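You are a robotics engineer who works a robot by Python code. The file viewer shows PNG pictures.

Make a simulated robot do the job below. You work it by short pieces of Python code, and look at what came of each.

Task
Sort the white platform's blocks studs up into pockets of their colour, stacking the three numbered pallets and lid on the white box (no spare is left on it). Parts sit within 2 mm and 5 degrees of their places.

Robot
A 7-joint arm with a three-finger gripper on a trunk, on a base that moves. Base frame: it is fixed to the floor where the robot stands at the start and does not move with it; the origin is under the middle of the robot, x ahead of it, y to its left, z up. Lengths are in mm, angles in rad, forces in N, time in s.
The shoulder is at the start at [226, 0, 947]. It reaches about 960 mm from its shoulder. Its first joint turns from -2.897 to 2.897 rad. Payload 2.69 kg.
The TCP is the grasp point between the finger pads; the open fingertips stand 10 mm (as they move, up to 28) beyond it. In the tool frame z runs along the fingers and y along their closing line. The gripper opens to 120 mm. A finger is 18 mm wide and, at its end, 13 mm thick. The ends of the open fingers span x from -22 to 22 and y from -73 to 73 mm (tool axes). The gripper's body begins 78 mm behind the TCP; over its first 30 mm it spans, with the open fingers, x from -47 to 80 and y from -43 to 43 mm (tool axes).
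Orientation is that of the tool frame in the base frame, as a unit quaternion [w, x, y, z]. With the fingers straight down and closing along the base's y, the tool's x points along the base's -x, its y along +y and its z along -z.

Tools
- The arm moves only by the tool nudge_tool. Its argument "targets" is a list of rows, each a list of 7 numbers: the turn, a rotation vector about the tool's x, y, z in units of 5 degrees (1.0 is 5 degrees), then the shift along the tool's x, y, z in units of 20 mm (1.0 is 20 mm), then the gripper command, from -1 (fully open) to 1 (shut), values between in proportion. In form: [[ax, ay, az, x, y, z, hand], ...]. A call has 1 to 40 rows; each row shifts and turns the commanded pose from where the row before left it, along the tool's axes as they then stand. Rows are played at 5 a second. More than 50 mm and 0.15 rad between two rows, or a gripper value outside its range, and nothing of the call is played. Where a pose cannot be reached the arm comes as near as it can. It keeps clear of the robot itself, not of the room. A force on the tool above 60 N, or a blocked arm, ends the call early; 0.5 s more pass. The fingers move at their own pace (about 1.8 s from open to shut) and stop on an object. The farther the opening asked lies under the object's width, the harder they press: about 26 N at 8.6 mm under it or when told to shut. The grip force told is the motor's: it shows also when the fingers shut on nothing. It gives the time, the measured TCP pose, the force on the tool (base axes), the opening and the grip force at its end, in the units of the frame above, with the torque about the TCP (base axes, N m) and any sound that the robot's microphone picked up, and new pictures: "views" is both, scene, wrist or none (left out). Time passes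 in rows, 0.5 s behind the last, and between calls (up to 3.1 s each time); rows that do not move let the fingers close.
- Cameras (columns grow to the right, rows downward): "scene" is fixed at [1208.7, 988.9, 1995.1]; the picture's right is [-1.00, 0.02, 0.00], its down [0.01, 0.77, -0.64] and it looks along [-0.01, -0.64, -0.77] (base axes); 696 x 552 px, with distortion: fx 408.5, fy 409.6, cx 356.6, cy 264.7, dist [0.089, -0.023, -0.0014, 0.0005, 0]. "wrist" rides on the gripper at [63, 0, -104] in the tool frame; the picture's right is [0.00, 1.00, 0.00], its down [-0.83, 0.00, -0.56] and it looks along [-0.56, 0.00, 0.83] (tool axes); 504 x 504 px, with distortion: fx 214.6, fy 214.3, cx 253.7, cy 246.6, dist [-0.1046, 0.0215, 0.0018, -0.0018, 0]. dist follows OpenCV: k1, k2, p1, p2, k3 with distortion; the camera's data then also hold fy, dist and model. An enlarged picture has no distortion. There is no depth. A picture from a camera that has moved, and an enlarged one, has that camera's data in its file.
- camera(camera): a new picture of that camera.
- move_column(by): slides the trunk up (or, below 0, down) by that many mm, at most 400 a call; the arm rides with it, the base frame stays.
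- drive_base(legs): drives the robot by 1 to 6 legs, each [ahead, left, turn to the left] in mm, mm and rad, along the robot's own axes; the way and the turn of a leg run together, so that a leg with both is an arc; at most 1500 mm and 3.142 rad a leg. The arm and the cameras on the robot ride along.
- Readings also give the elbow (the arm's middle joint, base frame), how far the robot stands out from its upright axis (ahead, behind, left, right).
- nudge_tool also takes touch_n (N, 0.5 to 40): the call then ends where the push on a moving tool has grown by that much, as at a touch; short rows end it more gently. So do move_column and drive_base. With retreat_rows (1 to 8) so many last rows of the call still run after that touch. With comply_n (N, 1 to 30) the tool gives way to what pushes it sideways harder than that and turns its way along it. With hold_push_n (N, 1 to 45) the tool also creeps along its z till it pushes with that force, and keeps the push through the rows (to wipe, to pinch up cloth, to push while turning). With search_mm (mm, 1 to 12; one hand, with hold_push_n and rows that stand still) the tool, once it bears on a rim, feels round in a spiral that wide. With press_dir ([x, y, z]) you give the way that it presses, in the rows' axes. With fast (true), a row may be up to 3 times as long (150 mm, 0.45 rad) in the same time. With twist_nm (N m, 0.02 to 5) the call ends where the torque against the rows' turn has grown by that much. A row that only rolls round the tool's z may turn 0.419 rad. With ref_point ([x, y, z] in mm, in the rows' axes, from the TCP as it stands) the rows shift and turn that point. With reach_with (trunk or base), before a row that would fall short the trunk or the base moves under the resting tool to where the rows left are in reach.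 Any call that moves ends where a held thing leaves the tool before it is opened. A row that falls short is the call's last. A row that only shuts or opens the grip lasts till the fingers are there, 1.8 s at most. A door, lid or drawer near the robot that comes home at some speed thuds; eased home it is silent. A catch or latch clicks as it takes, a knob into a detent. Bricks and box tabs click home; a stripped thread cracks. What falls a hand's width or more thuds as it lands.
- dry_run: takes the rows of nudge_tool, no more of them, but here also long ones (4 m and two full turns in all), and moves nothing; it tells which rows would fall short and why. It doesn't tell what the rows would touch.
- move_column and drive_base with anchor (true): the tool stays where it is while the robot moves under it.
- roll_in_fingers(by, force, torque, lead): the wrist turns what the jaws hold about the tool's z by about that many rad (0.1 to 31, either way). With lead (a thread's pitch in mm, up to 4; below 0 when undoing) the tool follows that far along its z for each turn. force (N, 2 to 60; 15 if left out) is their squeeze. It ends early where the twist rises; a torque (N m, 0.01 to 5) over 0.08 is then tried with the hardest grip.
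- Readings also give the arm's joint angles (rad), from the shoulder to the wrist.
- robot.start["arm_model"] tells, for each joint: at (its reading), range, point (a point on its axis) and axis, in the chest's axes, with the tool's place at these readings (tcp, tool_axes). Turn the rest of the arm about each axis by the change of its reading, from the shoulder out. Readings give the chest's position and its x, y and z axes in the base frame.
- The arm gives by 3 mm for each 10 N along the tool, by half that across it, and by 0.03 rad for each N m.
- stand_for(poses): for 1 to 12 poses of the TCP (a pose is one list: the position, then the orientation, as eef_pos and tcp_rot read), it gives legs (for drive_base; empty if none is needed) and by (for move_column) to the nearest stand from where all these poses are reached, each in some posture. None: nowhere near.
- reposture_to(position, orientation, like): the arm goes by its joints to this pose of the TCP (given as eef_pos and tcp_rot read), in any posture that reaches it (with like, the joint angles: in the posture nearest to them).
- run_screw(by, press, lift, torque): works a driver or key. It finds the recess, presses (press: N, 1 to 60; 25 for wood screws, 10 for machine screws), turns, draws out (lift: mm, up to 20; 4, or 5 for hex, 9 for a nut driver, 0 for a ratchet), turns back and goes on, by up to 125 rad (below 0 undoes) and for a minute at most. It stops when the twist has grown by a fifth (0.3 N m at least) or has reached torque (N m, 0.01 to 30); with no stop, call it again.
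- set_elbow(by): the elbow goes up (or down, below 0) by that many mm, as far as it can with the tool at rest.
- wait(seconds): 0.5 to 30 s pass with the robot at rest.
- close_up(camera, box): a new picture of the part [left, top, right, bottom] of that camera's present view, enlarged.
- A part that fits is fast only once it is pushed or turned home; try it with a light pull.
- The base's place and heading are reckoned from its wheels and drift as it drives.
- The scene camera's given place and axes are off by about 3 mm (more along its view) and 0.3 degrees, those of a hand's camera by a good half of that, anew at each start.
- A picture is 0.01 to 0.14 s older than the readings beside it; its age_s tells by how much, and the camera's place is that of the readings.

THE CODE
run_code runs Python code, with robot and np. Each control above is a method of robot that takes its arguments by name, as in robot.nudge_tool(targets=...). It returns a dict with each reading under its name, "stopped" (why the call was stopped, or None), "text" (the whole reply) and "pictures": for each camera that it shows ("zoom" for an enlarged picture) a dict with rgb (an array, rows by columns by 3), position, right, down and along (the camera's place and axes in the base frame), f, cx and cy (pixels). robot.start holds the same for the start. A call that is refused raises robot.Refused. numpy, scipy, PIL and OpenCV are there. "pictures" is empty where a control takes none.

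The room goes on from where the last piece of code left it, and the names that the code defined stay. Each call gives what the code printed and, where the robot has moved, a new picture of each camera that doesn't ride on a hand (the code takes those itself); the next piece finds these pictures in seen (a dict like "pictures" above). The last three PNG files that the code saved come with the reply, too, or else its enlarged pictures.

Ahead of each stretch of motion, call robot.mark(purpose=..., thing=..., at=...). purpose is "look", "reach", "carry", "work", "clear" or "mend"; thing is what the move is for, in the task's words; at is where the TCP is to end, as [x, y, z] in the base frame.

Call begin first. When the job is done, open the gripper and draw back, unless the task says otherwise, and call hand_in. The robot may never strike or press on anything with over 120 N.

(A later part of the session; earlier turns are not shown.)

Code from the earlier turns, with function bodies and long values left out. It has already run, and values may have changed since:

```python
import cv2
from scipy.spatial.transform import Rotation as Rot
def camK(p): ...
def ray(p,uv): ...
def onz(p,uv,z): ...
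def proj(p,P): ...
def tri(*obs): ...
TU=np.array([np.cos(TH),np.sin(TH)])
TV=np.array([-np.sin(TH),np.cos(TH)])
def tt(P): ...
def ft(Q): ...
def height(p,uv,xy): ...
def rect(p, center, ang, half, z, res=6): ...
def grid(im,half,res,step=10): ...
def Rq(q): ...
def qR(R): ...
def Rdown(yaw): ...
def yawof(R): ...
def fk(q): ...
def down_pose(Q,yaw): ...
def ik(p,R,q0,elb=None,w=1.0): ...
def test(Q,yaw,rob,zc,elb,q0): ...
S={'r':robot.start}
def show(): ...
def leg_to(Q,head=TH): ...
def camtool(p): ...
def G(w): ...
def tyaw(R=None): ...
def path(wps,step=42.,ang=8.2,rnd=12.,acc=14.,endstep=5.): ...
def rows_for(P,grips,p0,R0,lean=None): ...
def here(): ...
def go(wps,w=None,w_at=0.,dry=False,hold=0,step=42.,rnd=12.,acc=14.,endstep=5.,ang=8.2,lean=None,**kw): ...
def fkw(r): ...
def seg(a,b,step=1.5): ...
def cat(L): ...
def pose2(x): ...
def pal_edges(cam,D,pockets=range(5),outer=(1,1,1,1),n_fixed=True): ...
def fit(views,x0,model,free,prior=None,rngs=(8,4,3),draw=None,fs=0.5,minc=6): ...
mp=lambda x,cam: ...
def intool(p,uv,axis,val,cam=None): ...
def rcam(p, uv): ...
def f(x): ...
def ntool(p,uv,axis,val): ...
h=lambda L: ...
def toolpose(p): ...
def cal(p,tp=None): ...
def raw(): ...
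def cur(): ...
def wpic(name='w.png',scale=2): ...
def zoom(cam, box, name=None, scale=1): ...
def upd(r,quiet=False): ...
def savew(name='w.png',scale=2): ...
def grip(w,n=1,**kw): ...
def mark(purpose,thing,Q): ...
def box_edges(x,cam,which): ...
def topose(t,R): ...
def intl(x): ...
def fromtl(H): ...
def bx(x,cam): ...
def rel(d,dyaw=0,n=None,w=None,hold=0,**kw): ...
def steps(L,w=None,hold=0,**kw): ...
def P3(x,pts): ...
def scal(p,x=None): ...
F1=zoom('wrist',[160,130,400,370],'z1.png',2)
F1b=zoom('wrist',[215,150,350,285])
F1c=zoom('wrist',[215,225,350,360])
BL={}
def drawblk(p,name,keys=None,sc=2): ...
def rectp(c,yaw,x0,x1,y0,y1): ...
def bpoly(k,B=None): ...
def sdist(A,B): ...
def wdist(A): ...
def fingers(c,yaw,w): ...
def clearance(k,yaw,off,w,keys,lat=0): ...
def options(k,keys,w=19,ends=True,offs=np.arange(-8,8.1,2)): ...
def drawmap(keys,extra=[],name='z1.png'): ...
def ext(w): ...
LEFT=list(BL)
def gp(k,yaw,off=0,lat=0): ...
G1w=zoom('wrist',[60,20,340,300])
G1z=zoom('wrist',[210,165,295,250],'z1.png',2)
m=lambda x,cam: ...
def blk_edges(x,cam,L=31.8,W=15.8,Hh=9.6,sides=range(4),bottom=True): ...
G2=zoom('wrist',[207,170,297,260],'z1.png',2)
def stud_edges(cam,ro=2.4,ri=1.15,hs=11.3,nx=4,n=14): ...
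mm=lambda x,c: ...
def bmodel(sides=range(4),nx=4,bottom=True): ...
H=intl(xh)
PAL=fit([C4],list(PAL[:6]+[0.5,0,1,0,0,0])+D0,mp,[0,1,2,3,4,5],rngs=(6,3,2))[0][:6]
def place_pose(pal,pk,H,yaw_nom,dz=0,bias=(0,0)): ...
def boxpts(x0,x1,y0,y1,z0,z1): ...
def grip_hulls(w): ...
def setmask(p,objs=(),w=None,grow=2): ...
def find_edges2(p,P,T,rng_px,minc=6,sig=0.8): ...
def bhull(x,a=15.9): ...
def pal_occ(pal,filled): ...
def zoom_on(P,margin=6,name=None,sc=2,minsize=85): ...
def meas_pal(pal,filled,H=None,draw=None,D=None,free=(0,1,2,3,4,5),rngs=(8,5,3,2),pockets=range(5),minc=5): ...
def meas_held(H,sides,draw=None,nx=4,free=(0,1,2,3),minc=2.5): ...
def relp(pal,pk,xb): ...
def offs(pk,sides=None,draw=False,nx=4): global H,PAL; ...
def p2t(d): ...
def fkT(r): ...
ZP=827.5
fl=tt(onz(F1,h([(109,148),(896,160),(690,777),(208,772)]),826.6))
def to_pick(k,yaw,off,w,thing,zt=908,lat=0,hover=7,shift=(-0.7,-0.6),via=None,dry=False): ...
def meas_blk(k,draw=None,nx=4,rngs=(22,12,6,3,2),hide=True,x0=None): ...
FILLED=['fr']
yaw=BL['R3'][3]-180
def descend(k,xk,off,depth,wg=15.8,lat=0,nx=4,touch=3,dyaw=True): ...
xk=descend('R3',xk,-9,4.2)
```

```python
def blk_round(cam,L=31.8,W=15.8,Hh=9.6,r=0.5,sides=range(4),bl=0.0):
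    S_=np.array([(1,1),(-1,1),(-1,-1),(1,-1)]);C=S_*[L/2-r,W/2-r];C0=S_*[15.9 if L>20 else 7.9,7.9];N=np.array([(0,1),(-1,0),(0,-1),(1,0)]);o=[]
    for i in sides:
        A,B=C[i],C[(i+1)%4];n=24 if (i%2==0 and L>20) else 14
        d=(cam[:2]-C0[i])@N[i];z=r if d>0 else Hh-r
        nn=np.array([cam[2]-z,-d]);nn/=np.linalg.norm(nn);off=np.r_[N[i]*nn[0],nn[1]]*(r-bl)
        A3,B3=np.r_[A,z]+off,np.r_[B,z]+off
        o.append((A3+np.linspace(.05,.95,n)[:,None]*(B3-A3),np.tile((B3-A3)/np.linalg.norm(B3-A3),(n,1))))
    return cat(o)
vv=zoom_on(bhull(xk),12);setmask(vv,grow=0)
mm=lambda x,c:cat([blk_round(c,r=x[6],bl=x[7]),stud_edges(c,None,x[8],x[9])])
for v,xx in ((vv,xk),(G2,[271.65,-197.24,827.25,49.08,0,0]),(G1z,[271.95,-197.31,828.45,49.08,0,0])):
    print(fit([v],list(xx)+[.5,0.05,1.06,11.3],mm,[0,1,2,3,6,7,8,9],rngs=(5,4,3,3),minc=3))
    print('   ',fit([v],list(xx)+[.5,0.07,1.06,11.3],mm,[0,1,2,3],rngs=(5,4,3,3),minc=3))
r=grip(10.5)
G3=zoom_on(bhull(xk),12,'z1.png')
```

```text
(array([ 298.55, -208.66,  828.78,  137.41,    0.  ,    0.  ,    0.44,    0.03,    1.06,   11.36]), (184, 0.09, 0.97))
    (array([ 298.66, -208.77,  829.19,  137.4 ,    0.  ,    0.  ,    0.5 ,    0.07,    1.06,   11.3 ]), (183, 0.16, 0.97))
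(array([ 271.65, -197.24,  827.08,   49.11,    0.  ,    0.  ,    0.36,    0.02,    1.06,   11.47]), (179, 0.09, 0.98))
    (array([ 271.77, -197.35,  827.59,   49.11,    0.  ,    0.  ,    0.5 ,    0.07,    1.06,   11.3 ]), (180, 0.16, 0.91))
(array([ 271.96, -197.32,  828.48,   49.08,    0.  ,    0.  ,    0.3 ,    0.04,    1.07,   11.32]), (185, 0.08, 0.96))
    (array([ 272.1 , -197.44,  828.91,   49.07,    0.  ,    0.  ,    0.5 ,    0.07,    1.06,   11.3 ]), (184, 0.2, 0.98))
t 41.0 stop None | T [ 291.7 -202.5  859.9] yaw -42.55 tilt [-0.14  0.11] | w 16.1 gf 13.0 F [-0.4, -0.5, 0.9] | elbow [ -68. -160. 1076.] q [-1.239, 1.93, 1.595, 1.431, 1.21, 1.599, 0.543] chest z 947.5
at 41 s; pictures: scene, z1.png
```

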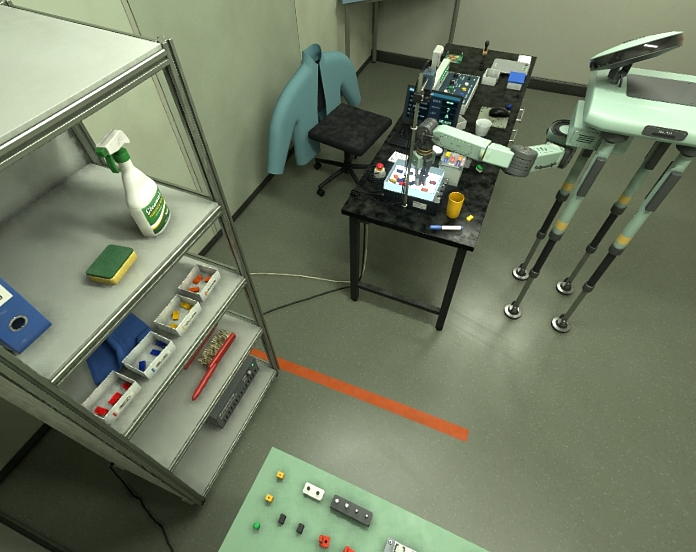

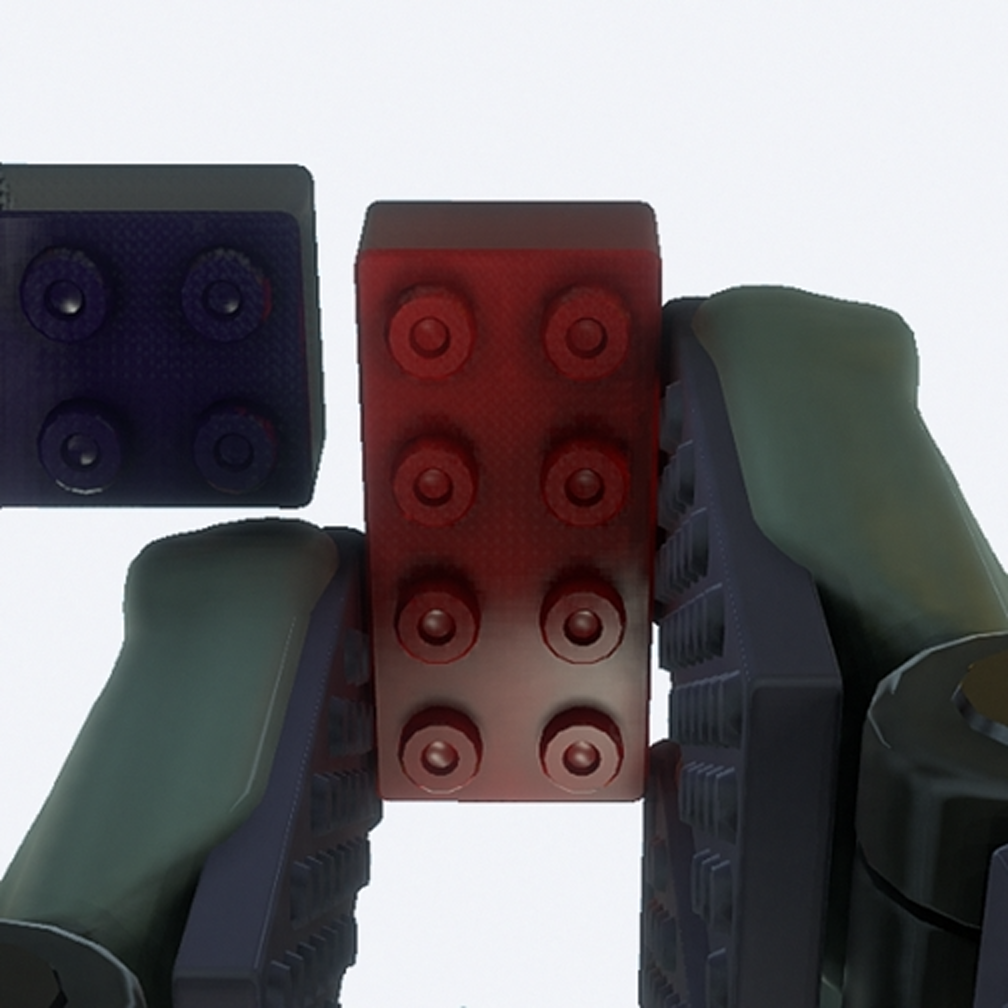

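```python
def bmodel(sides=range(4),nx=4):
    return lambda x,c:cat([blk_round(c,31.8 if nx==4 else 15.8,r=0.4,bl=0.03,sides=sides),stud_edges(c,None,1.06,11.36,nx=nx)])
def take(k,xk,sides=(1,3),nx=4):
    global H
    t,Rr=intl(xk);t=t.copy();t[1]=-0.1
    a=np.arctan2(Rr[1,0],Rr[0,0]);Rr=Rot.from_euler('z',np.round(a/(np.pi/2))*np.pi/2-a).as_matrix()@Rr
    x,q,v=meas_held((t,Rr),sides,'z1.png',nx=nx);H=intl(x)
    x6,q6=fit([v],x,bmodel(sides,nx),[0,1,2,3,4,5],rngs=(3,2),minc=2.5)
    print('  held',H[0],'yaw in tool %.2f'%np.degrees(np.arctan2(H[1][1,0],H[1][0,0])),q,'free tilt',x6[4:6],'depth %.2f'%(ext(S['r']['width'])+9.6-H[0][2]))
    if k in LEFT: LEFT.remove(k)
def to_place(pk,yaw,thing,dz=6.5,zt=908,dry=False,bias=(0,0),via=None):
    tg=place_pose(PAL,pk,H,yaw,dz,bias);p=here();zs=max(zt,PAL[2]+22+10+H[0][2]);a=p[:2];c=tg[:2]
    def at(v): f=np.clip((v-a[1])/(c[1]-a[1]),0,1);return list(a+f*(c-a)),p[3]+f*(tg[3]-p[3])
    wps=[[p[0],p[1],zt-10,p[3]]]
    q,y=at(min(-270,a[1]-8));wps.append(q+[zt,y])
    if zs>zt+1: q,y=at(-322);wps.append(q+[zs,y])
    wps+=[[c[0],c[1],zs,tg[3]],tg]
    if via is not None: wps=via(wps)
    mark('carry',thing,tg-[0,0,dz,0])
    return go(wps,rnd=9,acc=11,endstep=3,dry=dry)
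take('R3',xk)
r=to_place('c',-90,'red block')
savew()
o=offs('c',(1,3),True)
```

```text
held [ 9.42 -0.1  31.2 ] yaw in tool -179.85 (132, 0.11, 1.0) free tilt [ 0.15 -0.05] depth 5.47
t 43.9 stop None | T [ 196.4 -400.3  882.4] yaw -89.07 tilt [-0.17  0.06] | w 16.1 gf 13.0 F [-0.4, 0.0, -0.3] | elbow [ -75. -160. 1077.] q [-1.25, 1.922, 1.321, 1.995, 1.145, 1.642, 0.745] chest z 946.1
  held [ 9.49 -0.09 31.03] moved [ 0.08  0.   -0.17] (123, 0.14, 1.0)
  pallet [ 195.25 -410.11  844.67    0.45    0.17   -0.15] (126, 0.12, 1.0)  OFFSET [1.27 0.28 6.69 0.35]
at 44 s; pictures: scene, w.png, z1.png, z2.png
```

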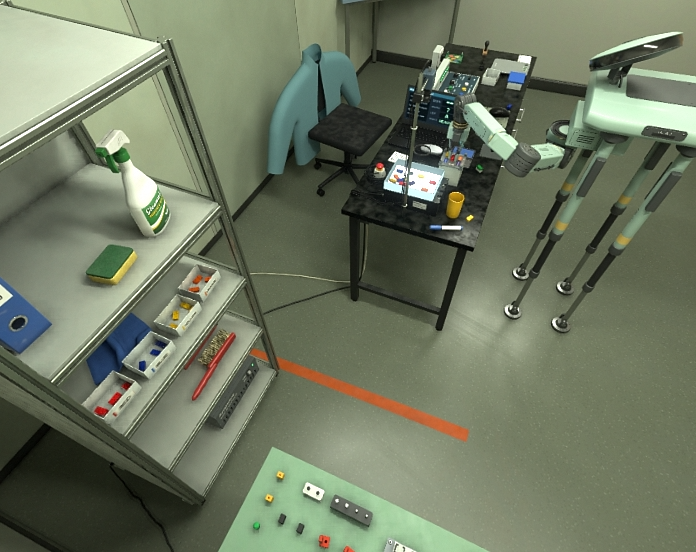

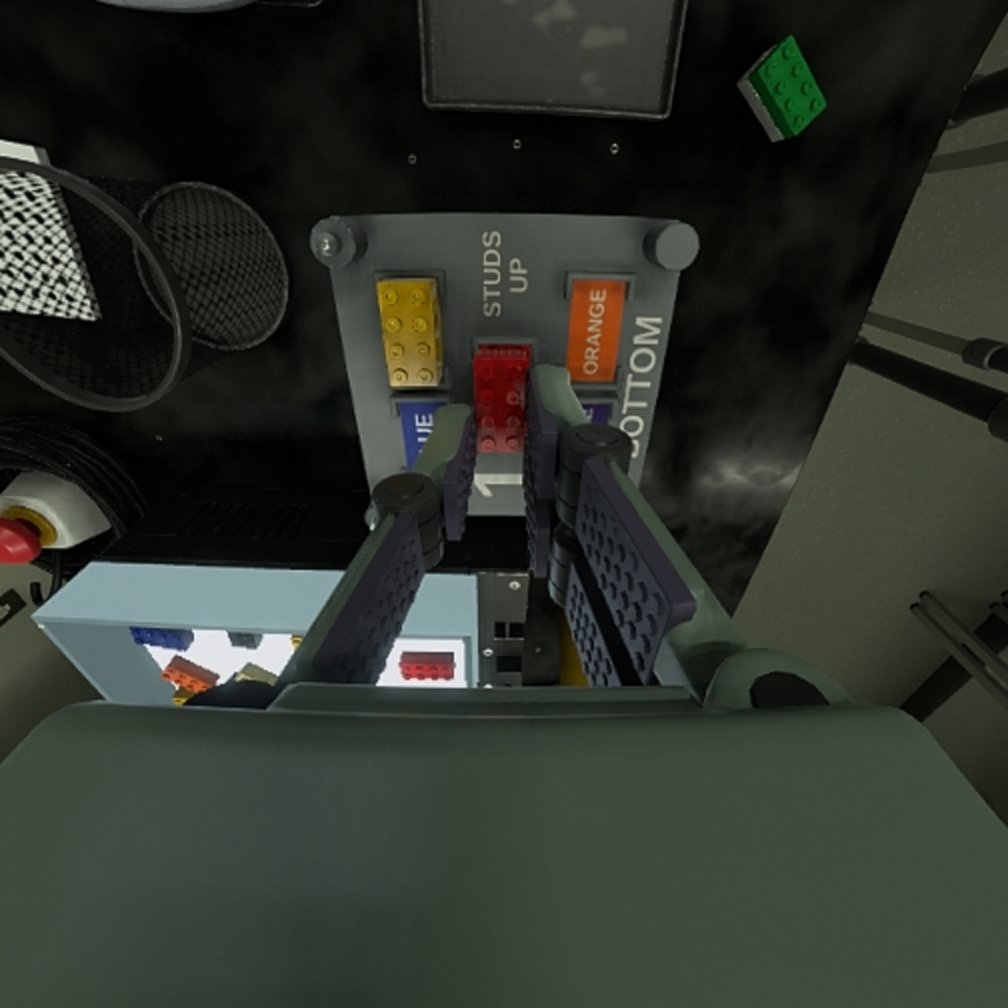

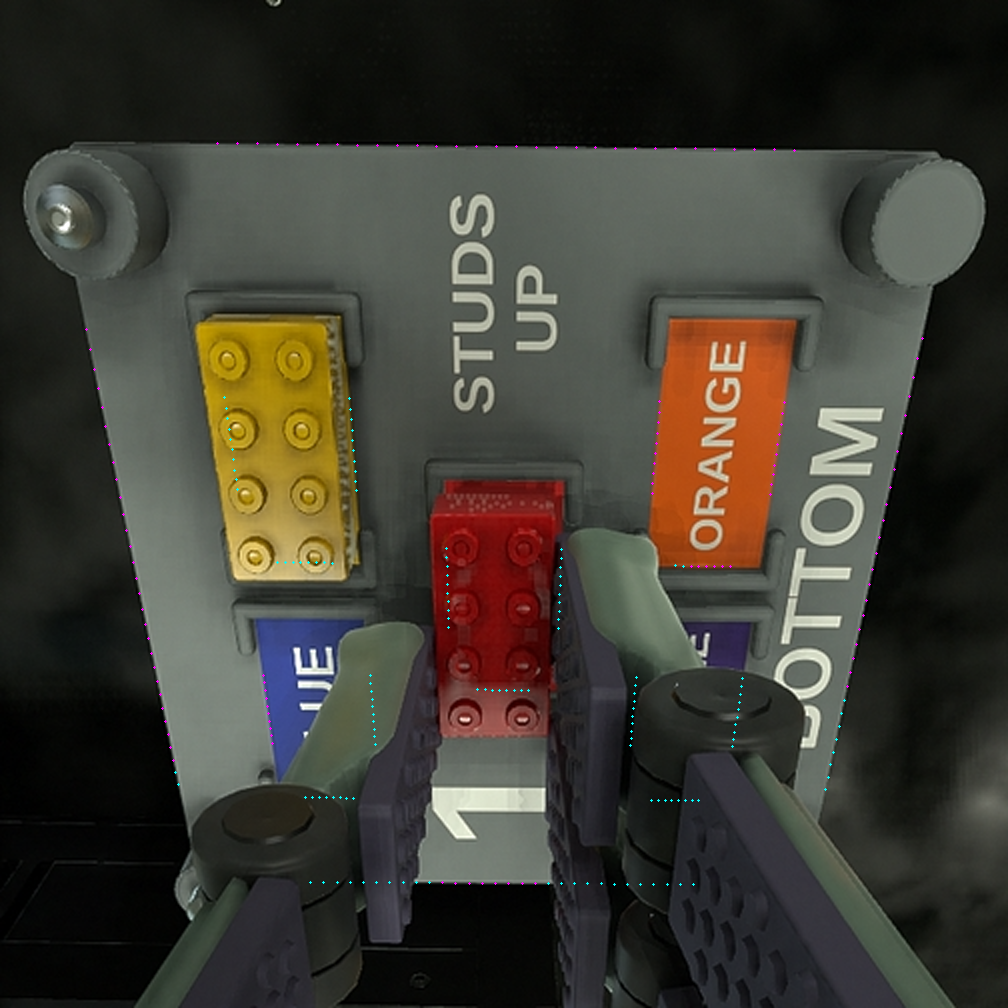

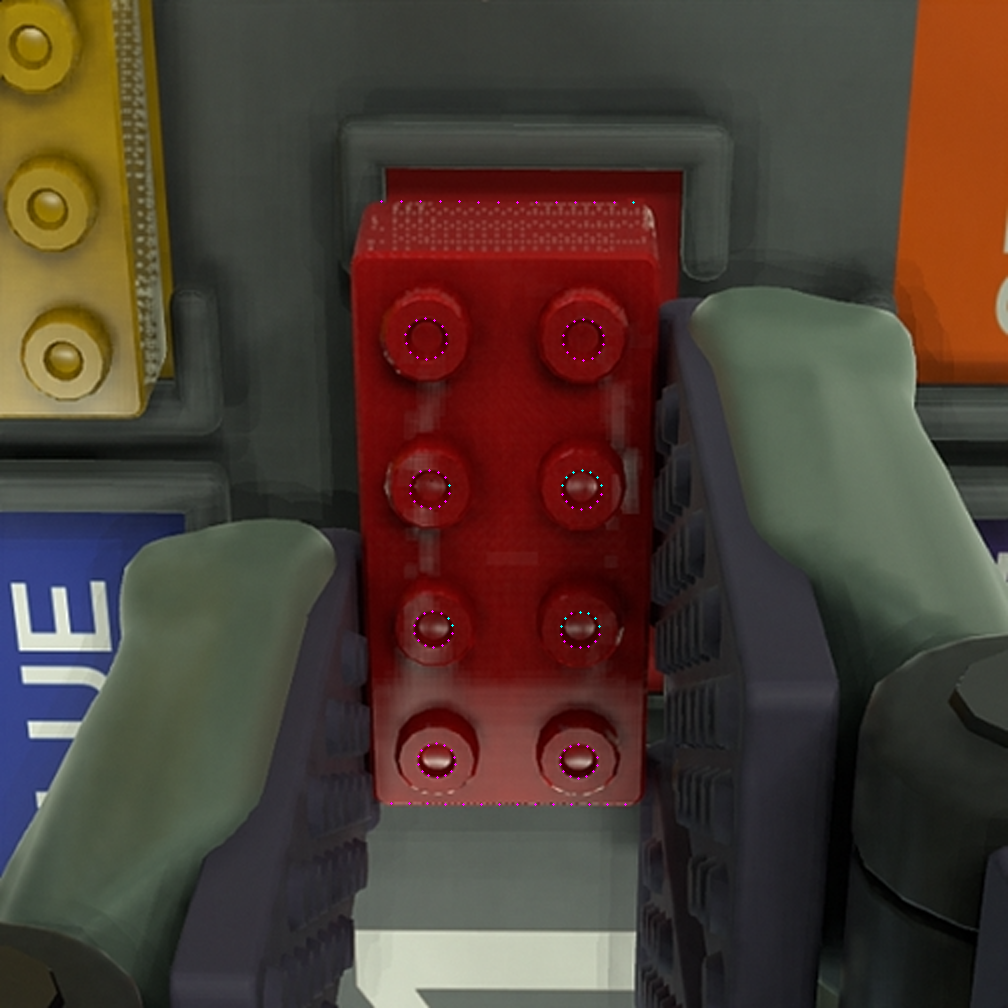

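```python
def insert(pk,o,sides=(1,3),bias=(0,0),gain=0.75,zend=-0.6,touch=3,nx=4):
    d=-p2t((o[:2]-np.array(bias))*gain);dz=zend-o[2];n=max(int(np.ceil(-dz/1.7)),2)
    dy=-o[3] if abs(o[3])>0.6 else 0
    L=[[d[0],d[1],dz/n,dy]]+[[0,0,dz/n,0]]*(n-1)
    r=steps(L,touch_n=touch);o1=offs(pk,sides,True,nx=nx);print('  asked',d,dz,'got',o1-o);return o1
o=insert('c',o)
```

```text
t 45.5 stop stopped in row 5: the force on the tool changed by as much as was asked; the commanded pose now lies on the row's line, as far along as the tool got | T [ 194.8 -401.9  876.9] yaw -89.08 tilt [-0.14  0.1 ] | w 16.1 gf 12.9 F [-0.1, 0.4, 0.3] | elbow [ -71. -162. 1076.] q [-1.251, 1.918, 1.326, 2.005, 1.152, 1.635, 0.74] chest z 946.0
   >> stopped in row 5: the force on the tool changed by as much as was asked; the commanded pose now lies on the row's line, as far along as the tool got
  held [ 9.55 -0.09 30.93] moved [ 0.05  0.   -0.11] (125, 0.13, 1.0)
  pallet [ 194.81 -411.09  843.53    0.47    0.2    -0.23] (122, 0.08, 1.0)  OFFSET [ 0.11 -0.29  2.42  0.32]
  asked [-0.95 -0.22] -7.289317474182065 got [-1.16 -0.57 -4.27 -0.03]
at 45 s; pictures: scene, z1.png, z2.png
```

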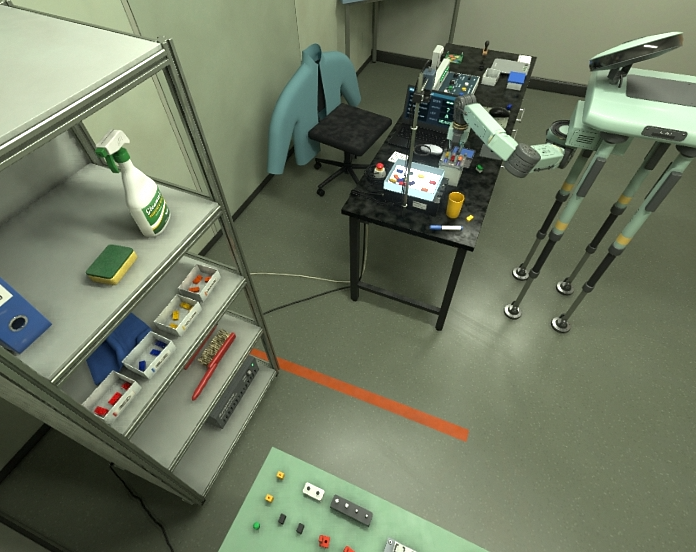

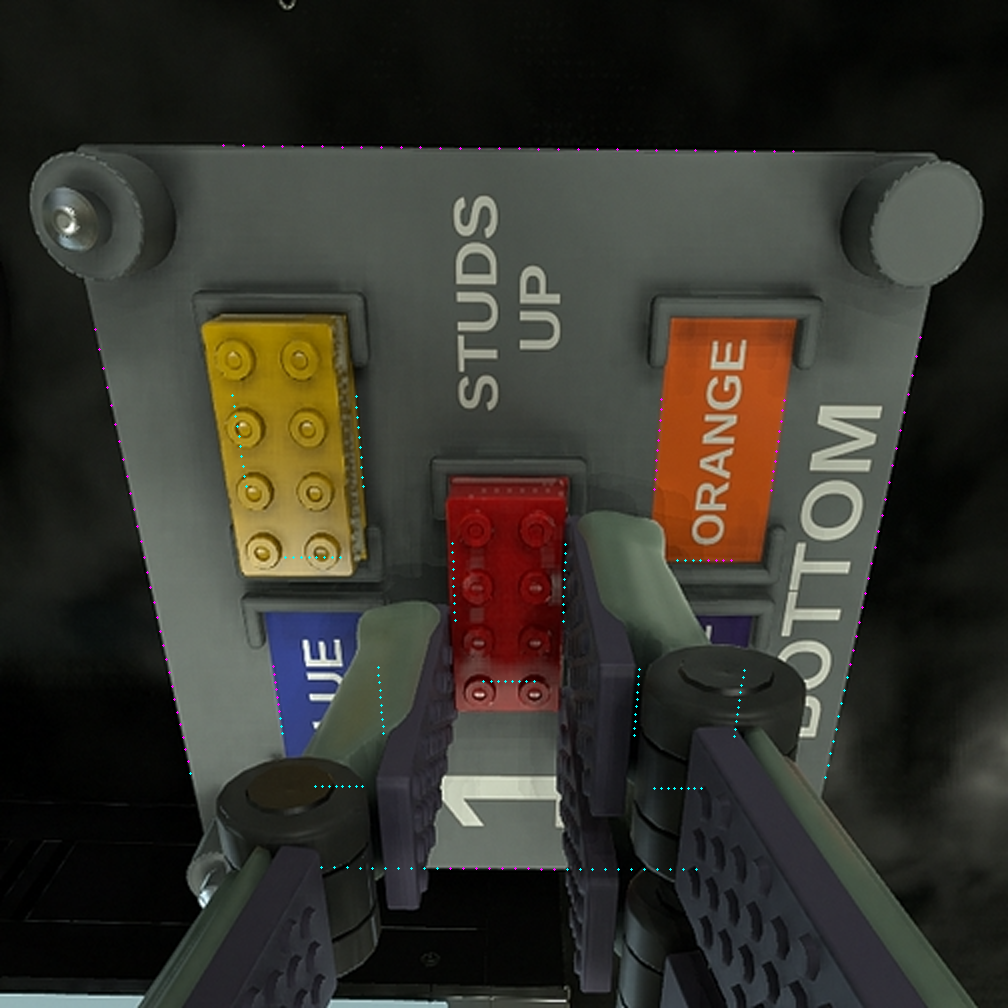

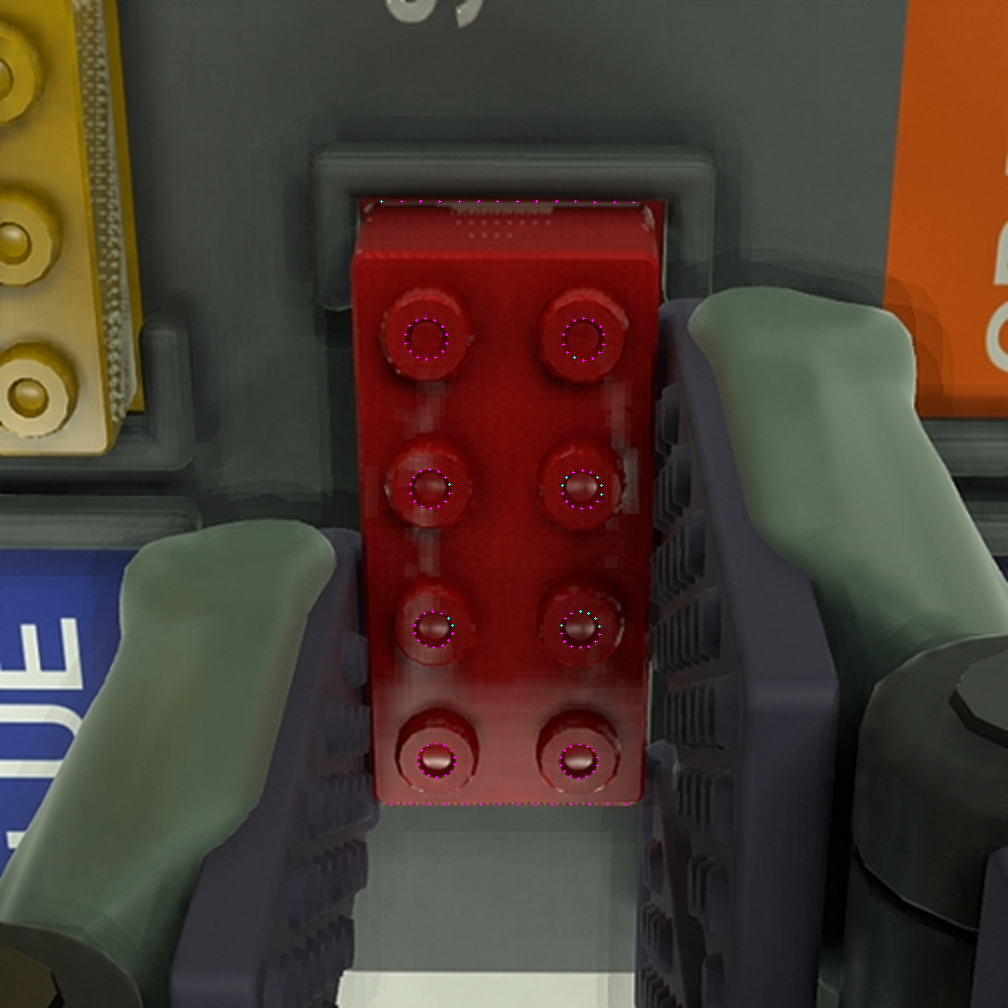

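```python
r=steps([[-0.1,0.45,0.2,0],[0,0,-1,0],[0,0,-1.1,0],[0,0,-1.1,0]],touch_n=3)
o1=offs('c',(1,3),True);print(o1-o);o=o1
```

```text
t 46.7 stop stopped in row 4: the force on the tool changed by as much as was asked; the commanded pose now lies on the row's line, as far along as the tool got | T [ 195.1 -401.5  878.5] yaw -89.11 tilt [-0.16  0.08] | w 16.1 gf 13.7 F [-0.9, -1.2, 0.7] | elbow [ -76. -162. 1075.] q [-1.255, 1.918, 1.325, 2.005, 1.15, 1.639, 0.742] chest z 946.0
   >> stopped in row 4: the force on the tool changed by as much as was asked; the commanded pose now lies on the row's line, as far along as the tool got
  held [ 9.49 -0.09 31.03] moved [-0.05 -0.    0.11] (126, 0.13, 1.0)
  pallet [ 195.69 -411.31  844.22    0.36    0.19   -0.22] (124, 0.07, 1.0)  OFFSET [-0.41  0.38  3.2   0.38]
[-0.52  0.67  0.78  0.06]
at 47 s; pictures: scene, z1.png, z2.png
```

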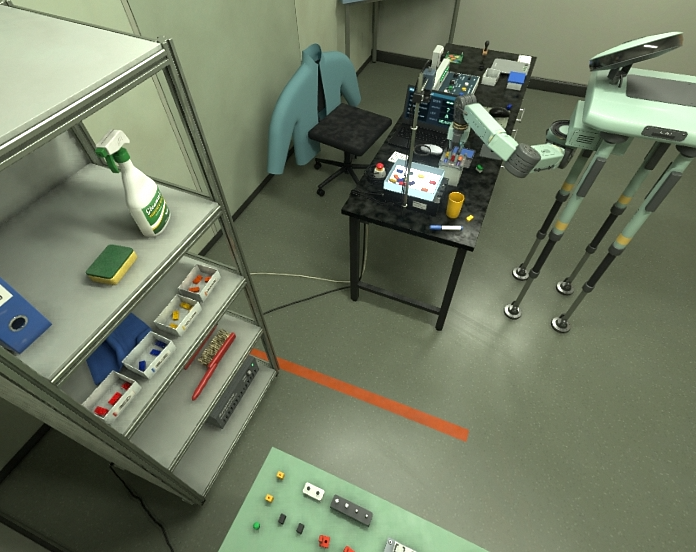

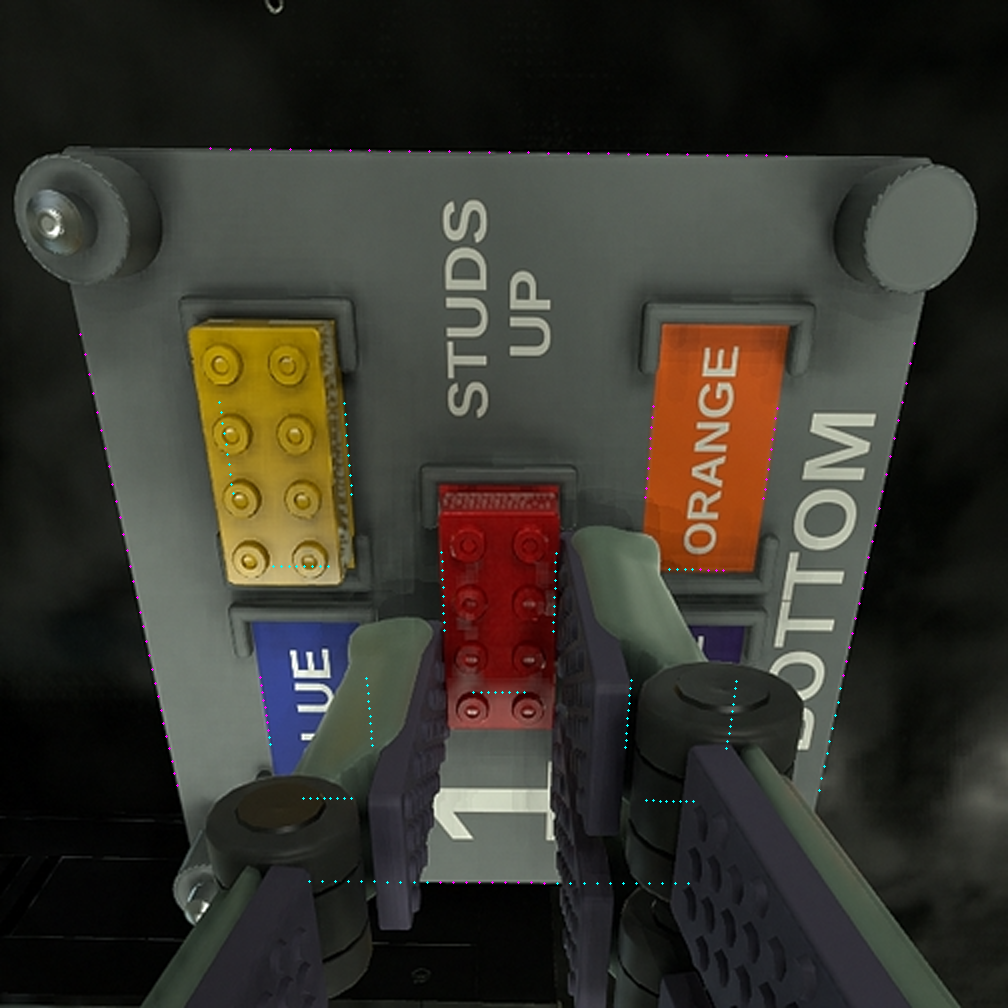

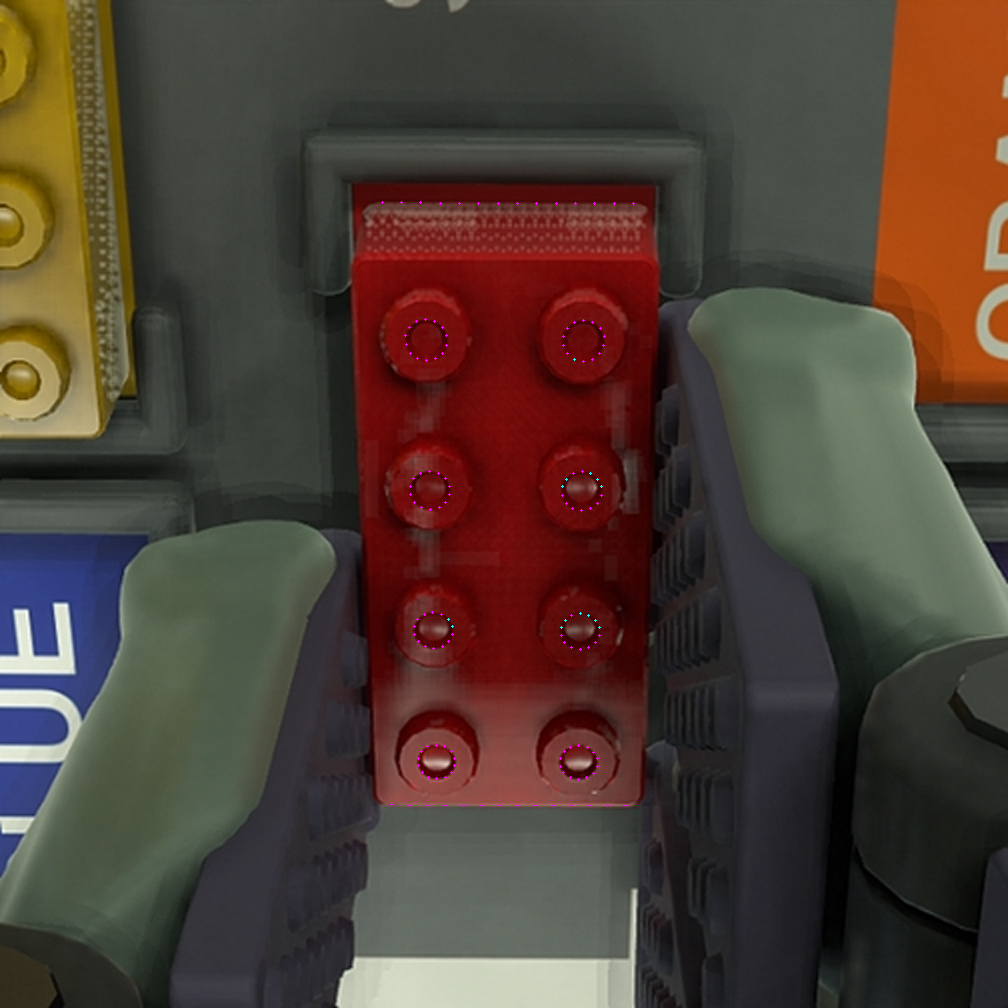

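```python
r=steps([[0.25,-0.25,-0.8,0],[0,0,-1.1,0],[0,0,-1.1,0],[0,0,-1.1,0]],touch_n=7)
o1=offs('c',(1,3),True);print(o1-o);o=o1
```

```text
t 47.7 stop None | T [ 194.7 -400.8  876.1] yaw -89.11 tilt [-0.13  0.02] | w 16.1 gf 13.8 F [0.9, 0.2, 4.4] | elbow [ -70. -162. 1074.] q [-1.255, 1.915, 1.33, 2.009, 1.155, 1.634, 0.74] chest z 946.2
  held [ 9.5  -0.1  31.01] moved [ 0.01 -0.   -0.02] (125, 0.12, 1.0)
  pallet [ 195.15 -410.55  844.5     0.36    0.14   -0.21] (122, 0.07, 1.0)  OFFSET [-0.32  0.24  0.63  0.42]
[ 0.09 -0.14 -2.57  0.04]
at 48 s; pictures: scene, z1.png, z2.png
```

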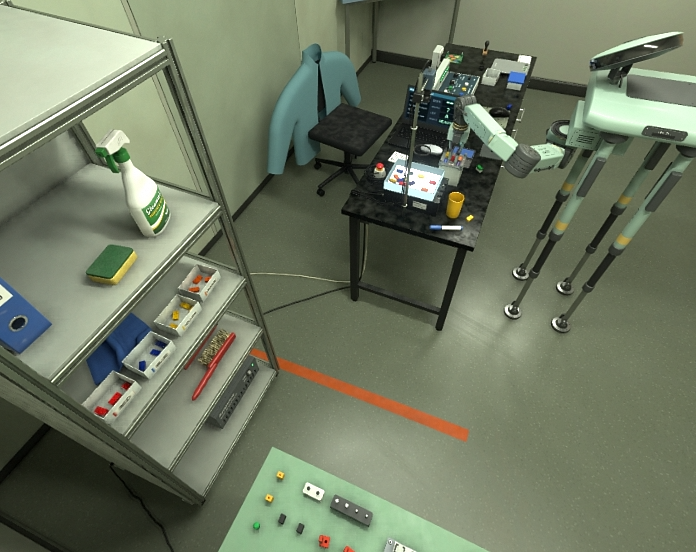

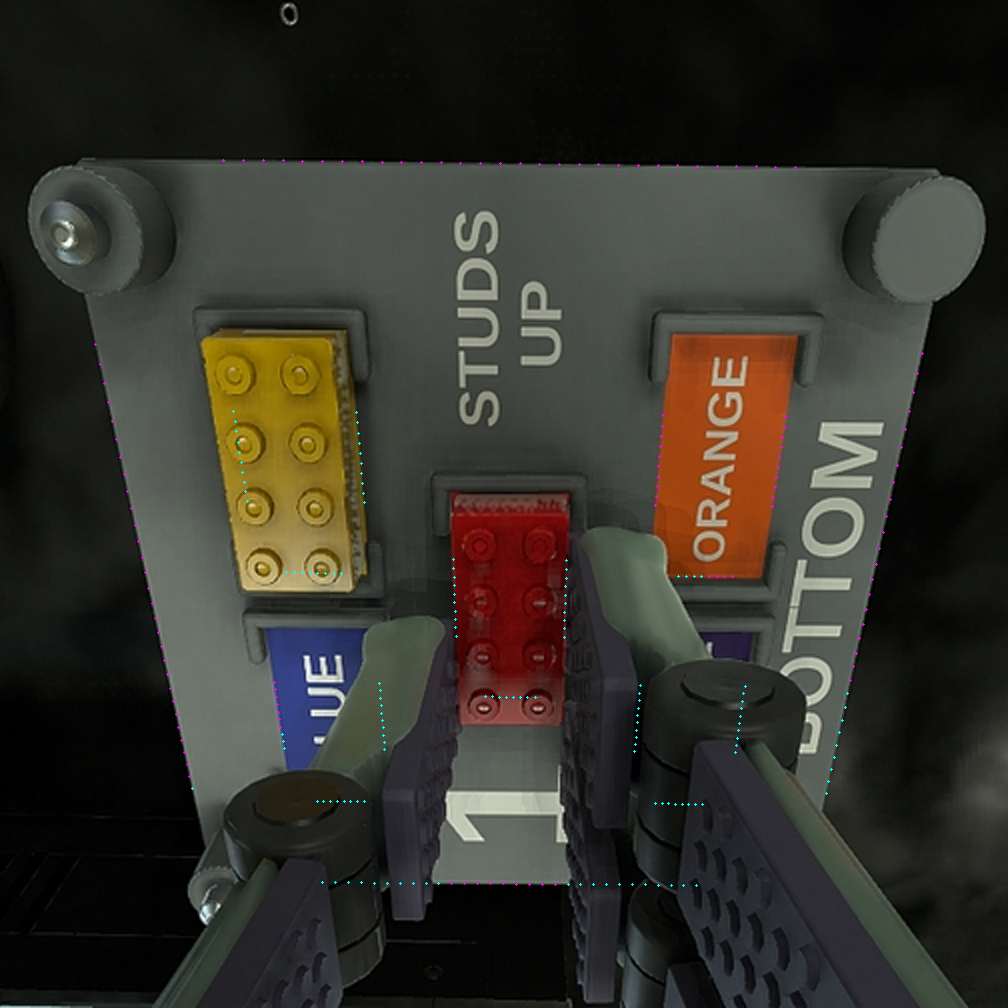

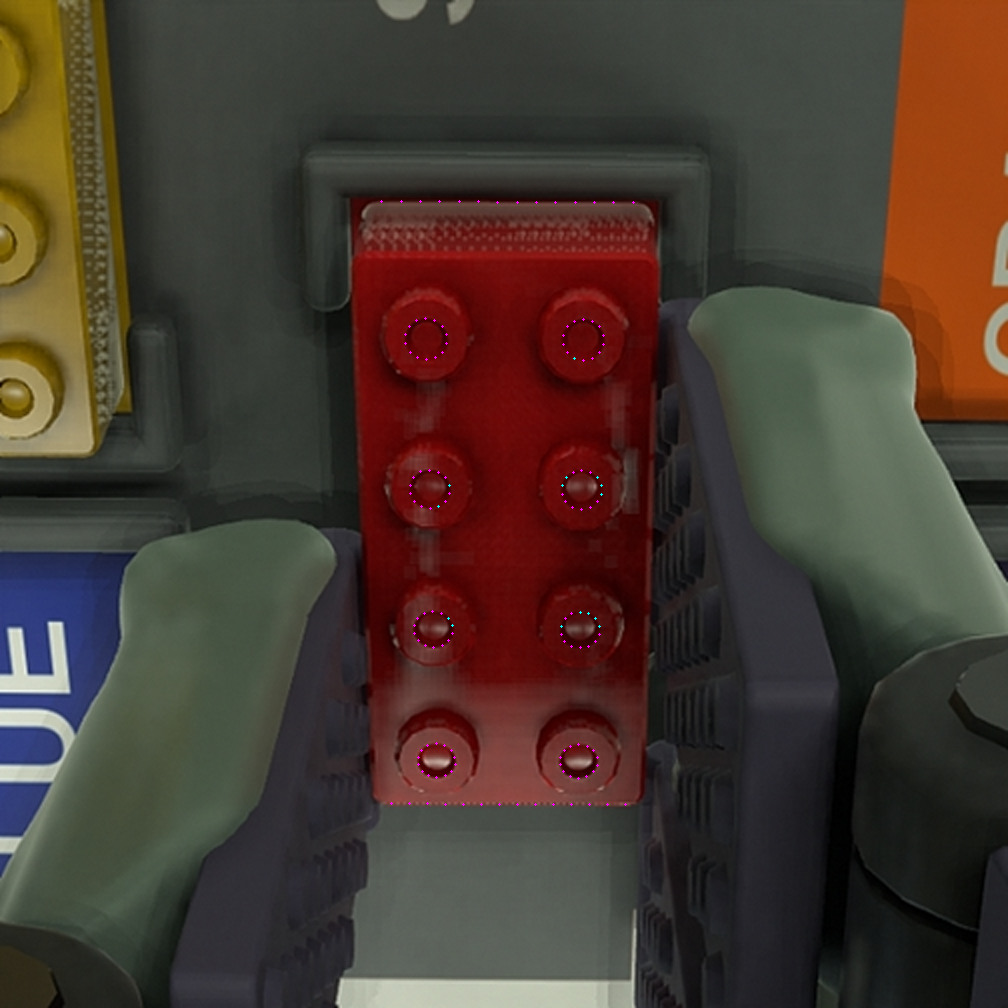

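```python
yaw=BL['P'][3]-180
print([(off,clearance('P',yaw,off,21.5,LEFT)) for off in (8,9,10,11)])
def release(pk,w,thing,shift=None):
    mark('clear',thing,list(here()[:2])+[PAL[2]+57])
    if shift is None: r=grip(w)
    else: r=steps([[shift[0],shift[1],0,0,w]],hold=1)
    FILLED.append(pk)
    x,q,v=meas_pal(PAL,FILLED,None);x0=fromtl(H);x0[4:]=x[4:6]
    return x,x0
release('c',21.5,'red block')
r=to_pick('P',yaw,9.7,21.5,'purple block',shift=(0,0))
savew()
xk=meas_blk('P','z1.png')
```

```text
[(8, (np.float64(0.337240451060504), 'C')), (9, (np.float64(1.3372091956428327), 'C')), (10, (np.float64(2.337177940225183), 'C')), (11, (np.float64(3.337146684807512), 'C'))]
t 48.7 stop None | T [ 194.7 -400.9  876.2] yaw -89.11 tilt [-0.18  0.03] | w 21.8 gf 0.1 F [-0.6, 0.2, 0.1] | elbow [ -70. -162. 1074.] q [-1.255, 1.915, 1.328, 2.009, 1.154, 1.634, 0.74] chest z 946.0
t 51.4 stop None | T [ 318.6 -199.6  868.2] yaw -132.63 tilt [ 0.3  -0.11] | w 21.0 gf 0.0 F [0.4, 0.5, 0.1] | elbow [ -33. -164. 1021.] q [-1.141, 1.772, 1.401, 1.302, 1.419, 1.778, 2.114] chest z 946.1
  block P [ 323.24 -194.63  827.36   47.29] (186, 0.09, 1.0) vs map [-1.13 -0.16 -0.14 -0.31] in tool [-6.62  0.12 40.84]
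at 51 s; pictures: scene, w.png, z1.png
```

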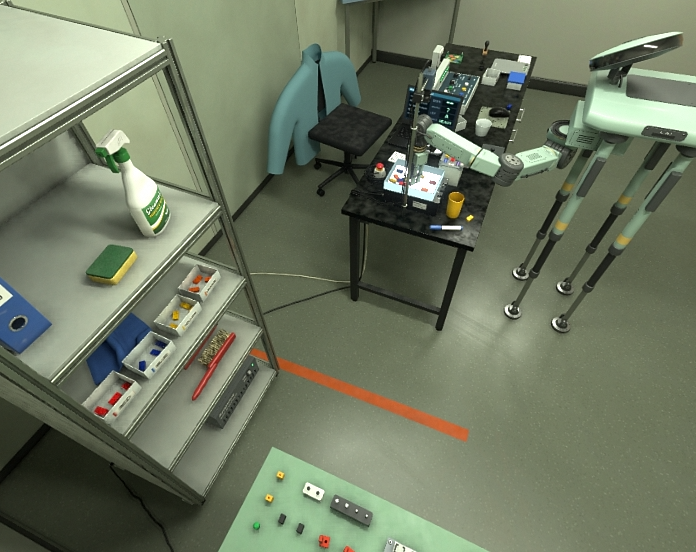

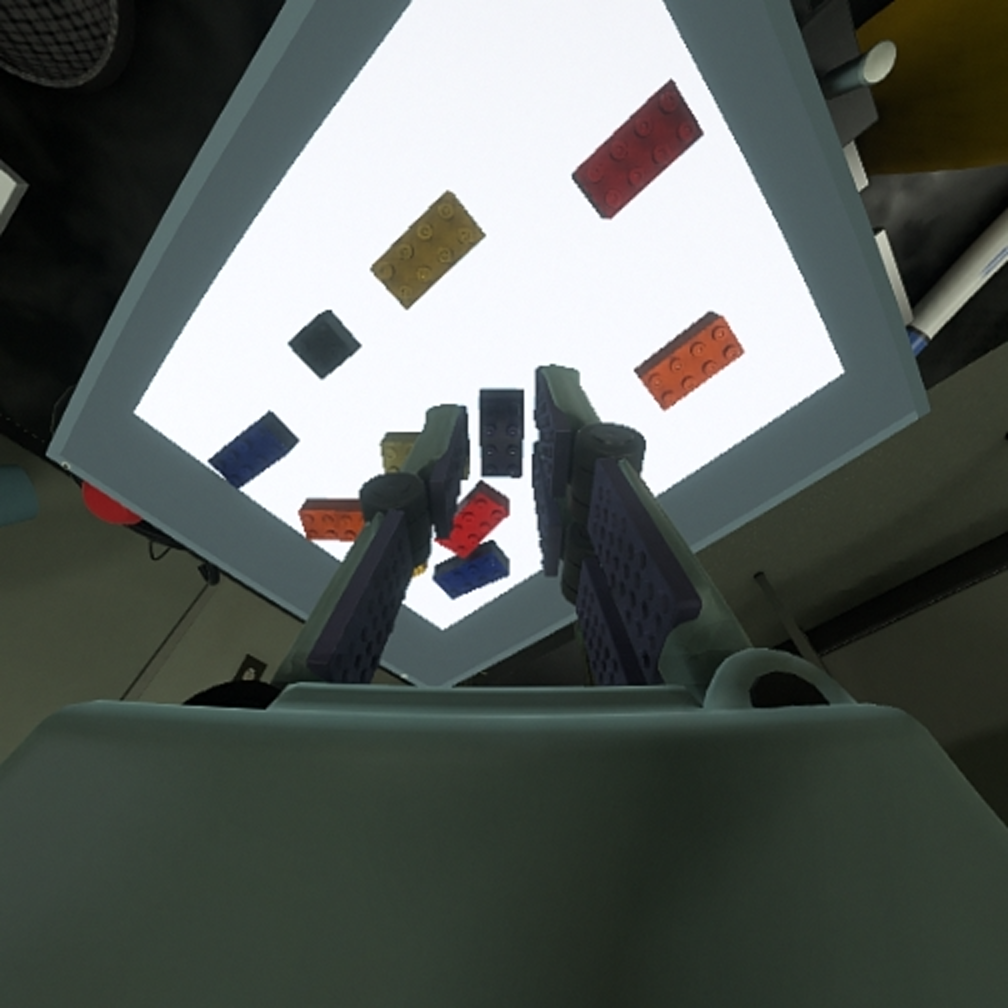

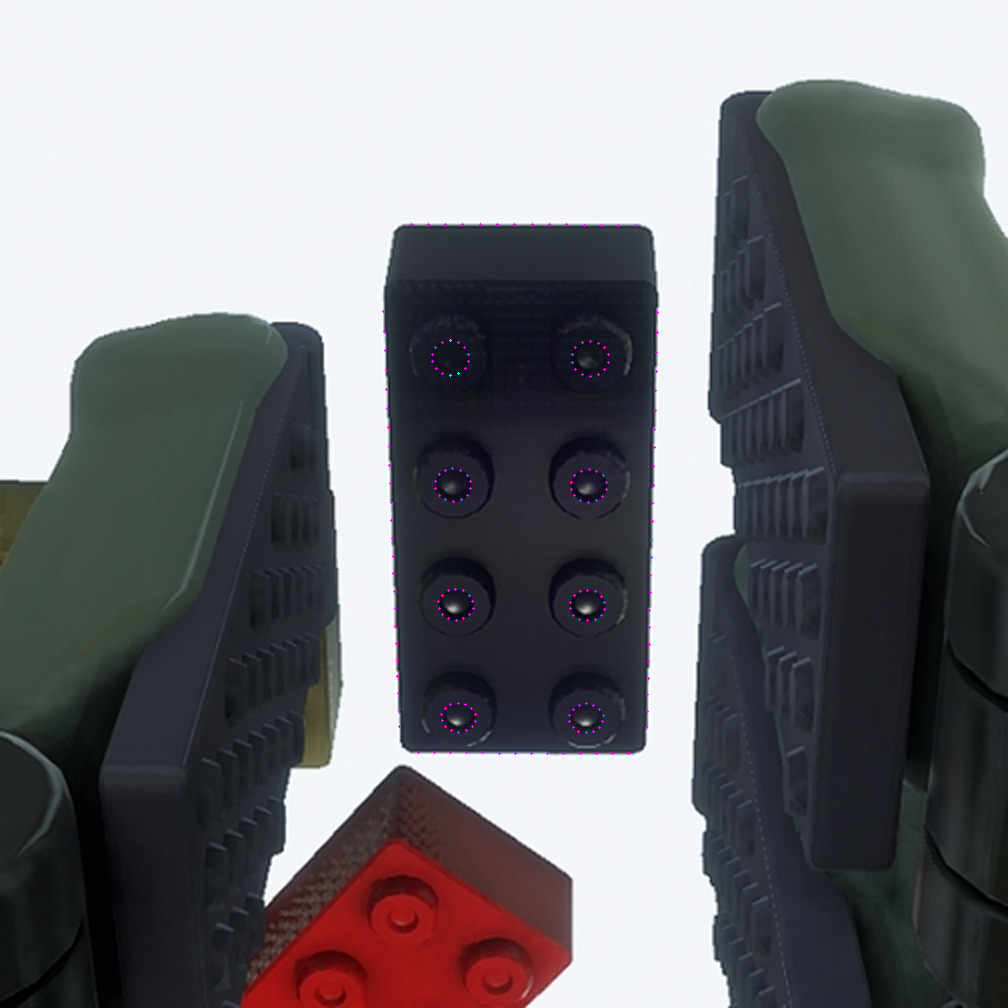

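```python
S['cmd']=cur()
def nudge(rows,**kw):
    r=robot.nudge_tool(targets=rows,**kw);p,R=S['cmd']
    for w_ in rows:
        p=p+R@np.array(w_[3:6])*20;R=R@Rot.from_rotvec(np.radians(np.array(w_[:3])*5)).as_matrix()
    S['g']=rows[-1][6];upd(r);pm,Rm=cur()
    e=pm-p;er=Rot.from_matrix(Rm@R.T).as_rotvec()
    if r['stopped'] or 'hold_push_n' in kw or 'comply_n' in kw or np.linalg.norm(e)>6: k=1.;kr=0.5 if np.linalg.norm(er)<0.015 else 1.
    else: k=kr=0.3 if np.abs(np.array(rows)[:,:6]).sum()>0 else 0.
    print('  measured - commanded',np.r_[e[:2]@TU,e[:2]@TV,e[2]],np.degrees(er))
    S['cmd']=(p+k*e,Rot.from_rotvec(kr*er).as_matrix()@R);S['yaw']=here()[3];return r
def here():
    p,R=S['cmd'];y=tyaw(R);y+=360*np.round((S['yaw']-y)/360);return np.r_[tt(p),y]
def go(wps,w=None,w_at=0.,dry=False,hold=0,step=42.,rnd=12.,acc=14.,endstep=5.,ang=8.2,lean=None,**kw):
    P,idx=path([here()]+[list(x) for x in wps],step=step,rnd=rnd,acc=acc,endstep=endstep,ang=ang)
    g1=S['g'] if w is None else G(w)
    gr=[g1 if i>=w_at else S['g'] for i in idx];gr[-1]=g1
    rows=rows_for(P,gr,*S['cmd'],lean=lean)+[[0,0,0,0,0,0,g1]]*hold
    assert len(rows)<=40,len(rows)
    d=robot.dry_run(targets=rows)
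    if dry or 'every row is in reach' not in d['text']:
        print('DRY',len(rows),d['text']);print(P)
        if not dry: raise RuntimeError('not in reach')
        return P
    S['yaw']=P[-1][3];return nudge(rows,**kw)
def steps(L,w=None,hold=0,**kw):
    p,R=S['cmd'];rows=[];g=S['g'] if w is None else G(w)
    for d in L:
        D=np.r_[d[0]*TU+d[1]*TV,d[2]];Rn=Rot.from_euler('z',np.radians(d[3])).as_matrix()@R
        if len(d)>4: g=G(d[4])
        rows.append([float(a) for a in np.r_[np.degrees(Rot.from_matrix(R.T@Rn).as_rotvec())/5,R.T@D/20,g]]);R=Rn
    return nudge(rows+[[0,0,0,0,0,0,g]]*hold,**kw)
def grip(w,n=1,**kw): return nudge([[0,0,0,0,0,0,G(w)]]*n,**kw)
def descend(k,xk,off,depth,wg=15.8,lat=0,nx=4,touch=4,dyaw=True):
    t,Rr=intl(xk);p,R=cur()
    d=R@(t-np.array([-off,-lat,ext(wg)+9.6-depth]));d=np.r_[d[:2]@TU,d[:2]@TV,d[2]]
    dy=(xk[3]-tyaw()+45)%90-45
    if not dyaw or abs(dy)<0.6: dy=0
    z1=-min(2.,-d[2]/3);n=max(int(np.ceil(-(d[2]-z1)/4.2)),1)
    L=[[d[0],d[1],z1,dy]]+[[0,0,(d[2]-z1)/n,0]]*n
    r=steps(L,touch_n=touch)
    x=meas_blk(k,'z1.png',nx=nx,x0=xk);t2=intl(x)[0]
    print('  asked',d,'error in tool',t2-np.array([-off,-lat,ext(wg)+9.6-depth]),'depth %.2f'%(ext(wg)+9.6-t2[2]));return x
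xk=descend('P',xk,9.7,3.0)
```

```text
t 52.3 stop None | T [ 316.1 -202.5  862.9] yaw -132.52 tilt [ 0.26 -0.13] | w 21.0 gf 0.0 F [-0.3, -0.1, 0.0] | elbow [ -36. -164. 1020.] q [-1.15, 1.763, 1.405, 1.325, 1.422, 1.77, 2.101] chest z 946.0
  measured - commanded [-0.34 -0.74  1.98] [-0.01  0.05  0.11]
  block P [ 322.68 -195.05  828.6    47.37] (183, 0.12, 1.0) vs map [-1.7  -0.58  1.1  -0.22] in tool [-9.8   0.36 34.37]
  asked [-2.13 -2.18 -7.2 ] error in tool [-0.1   0.36  0.73] depth 2.27
at 52 s; pictures: scene, z1.png
```

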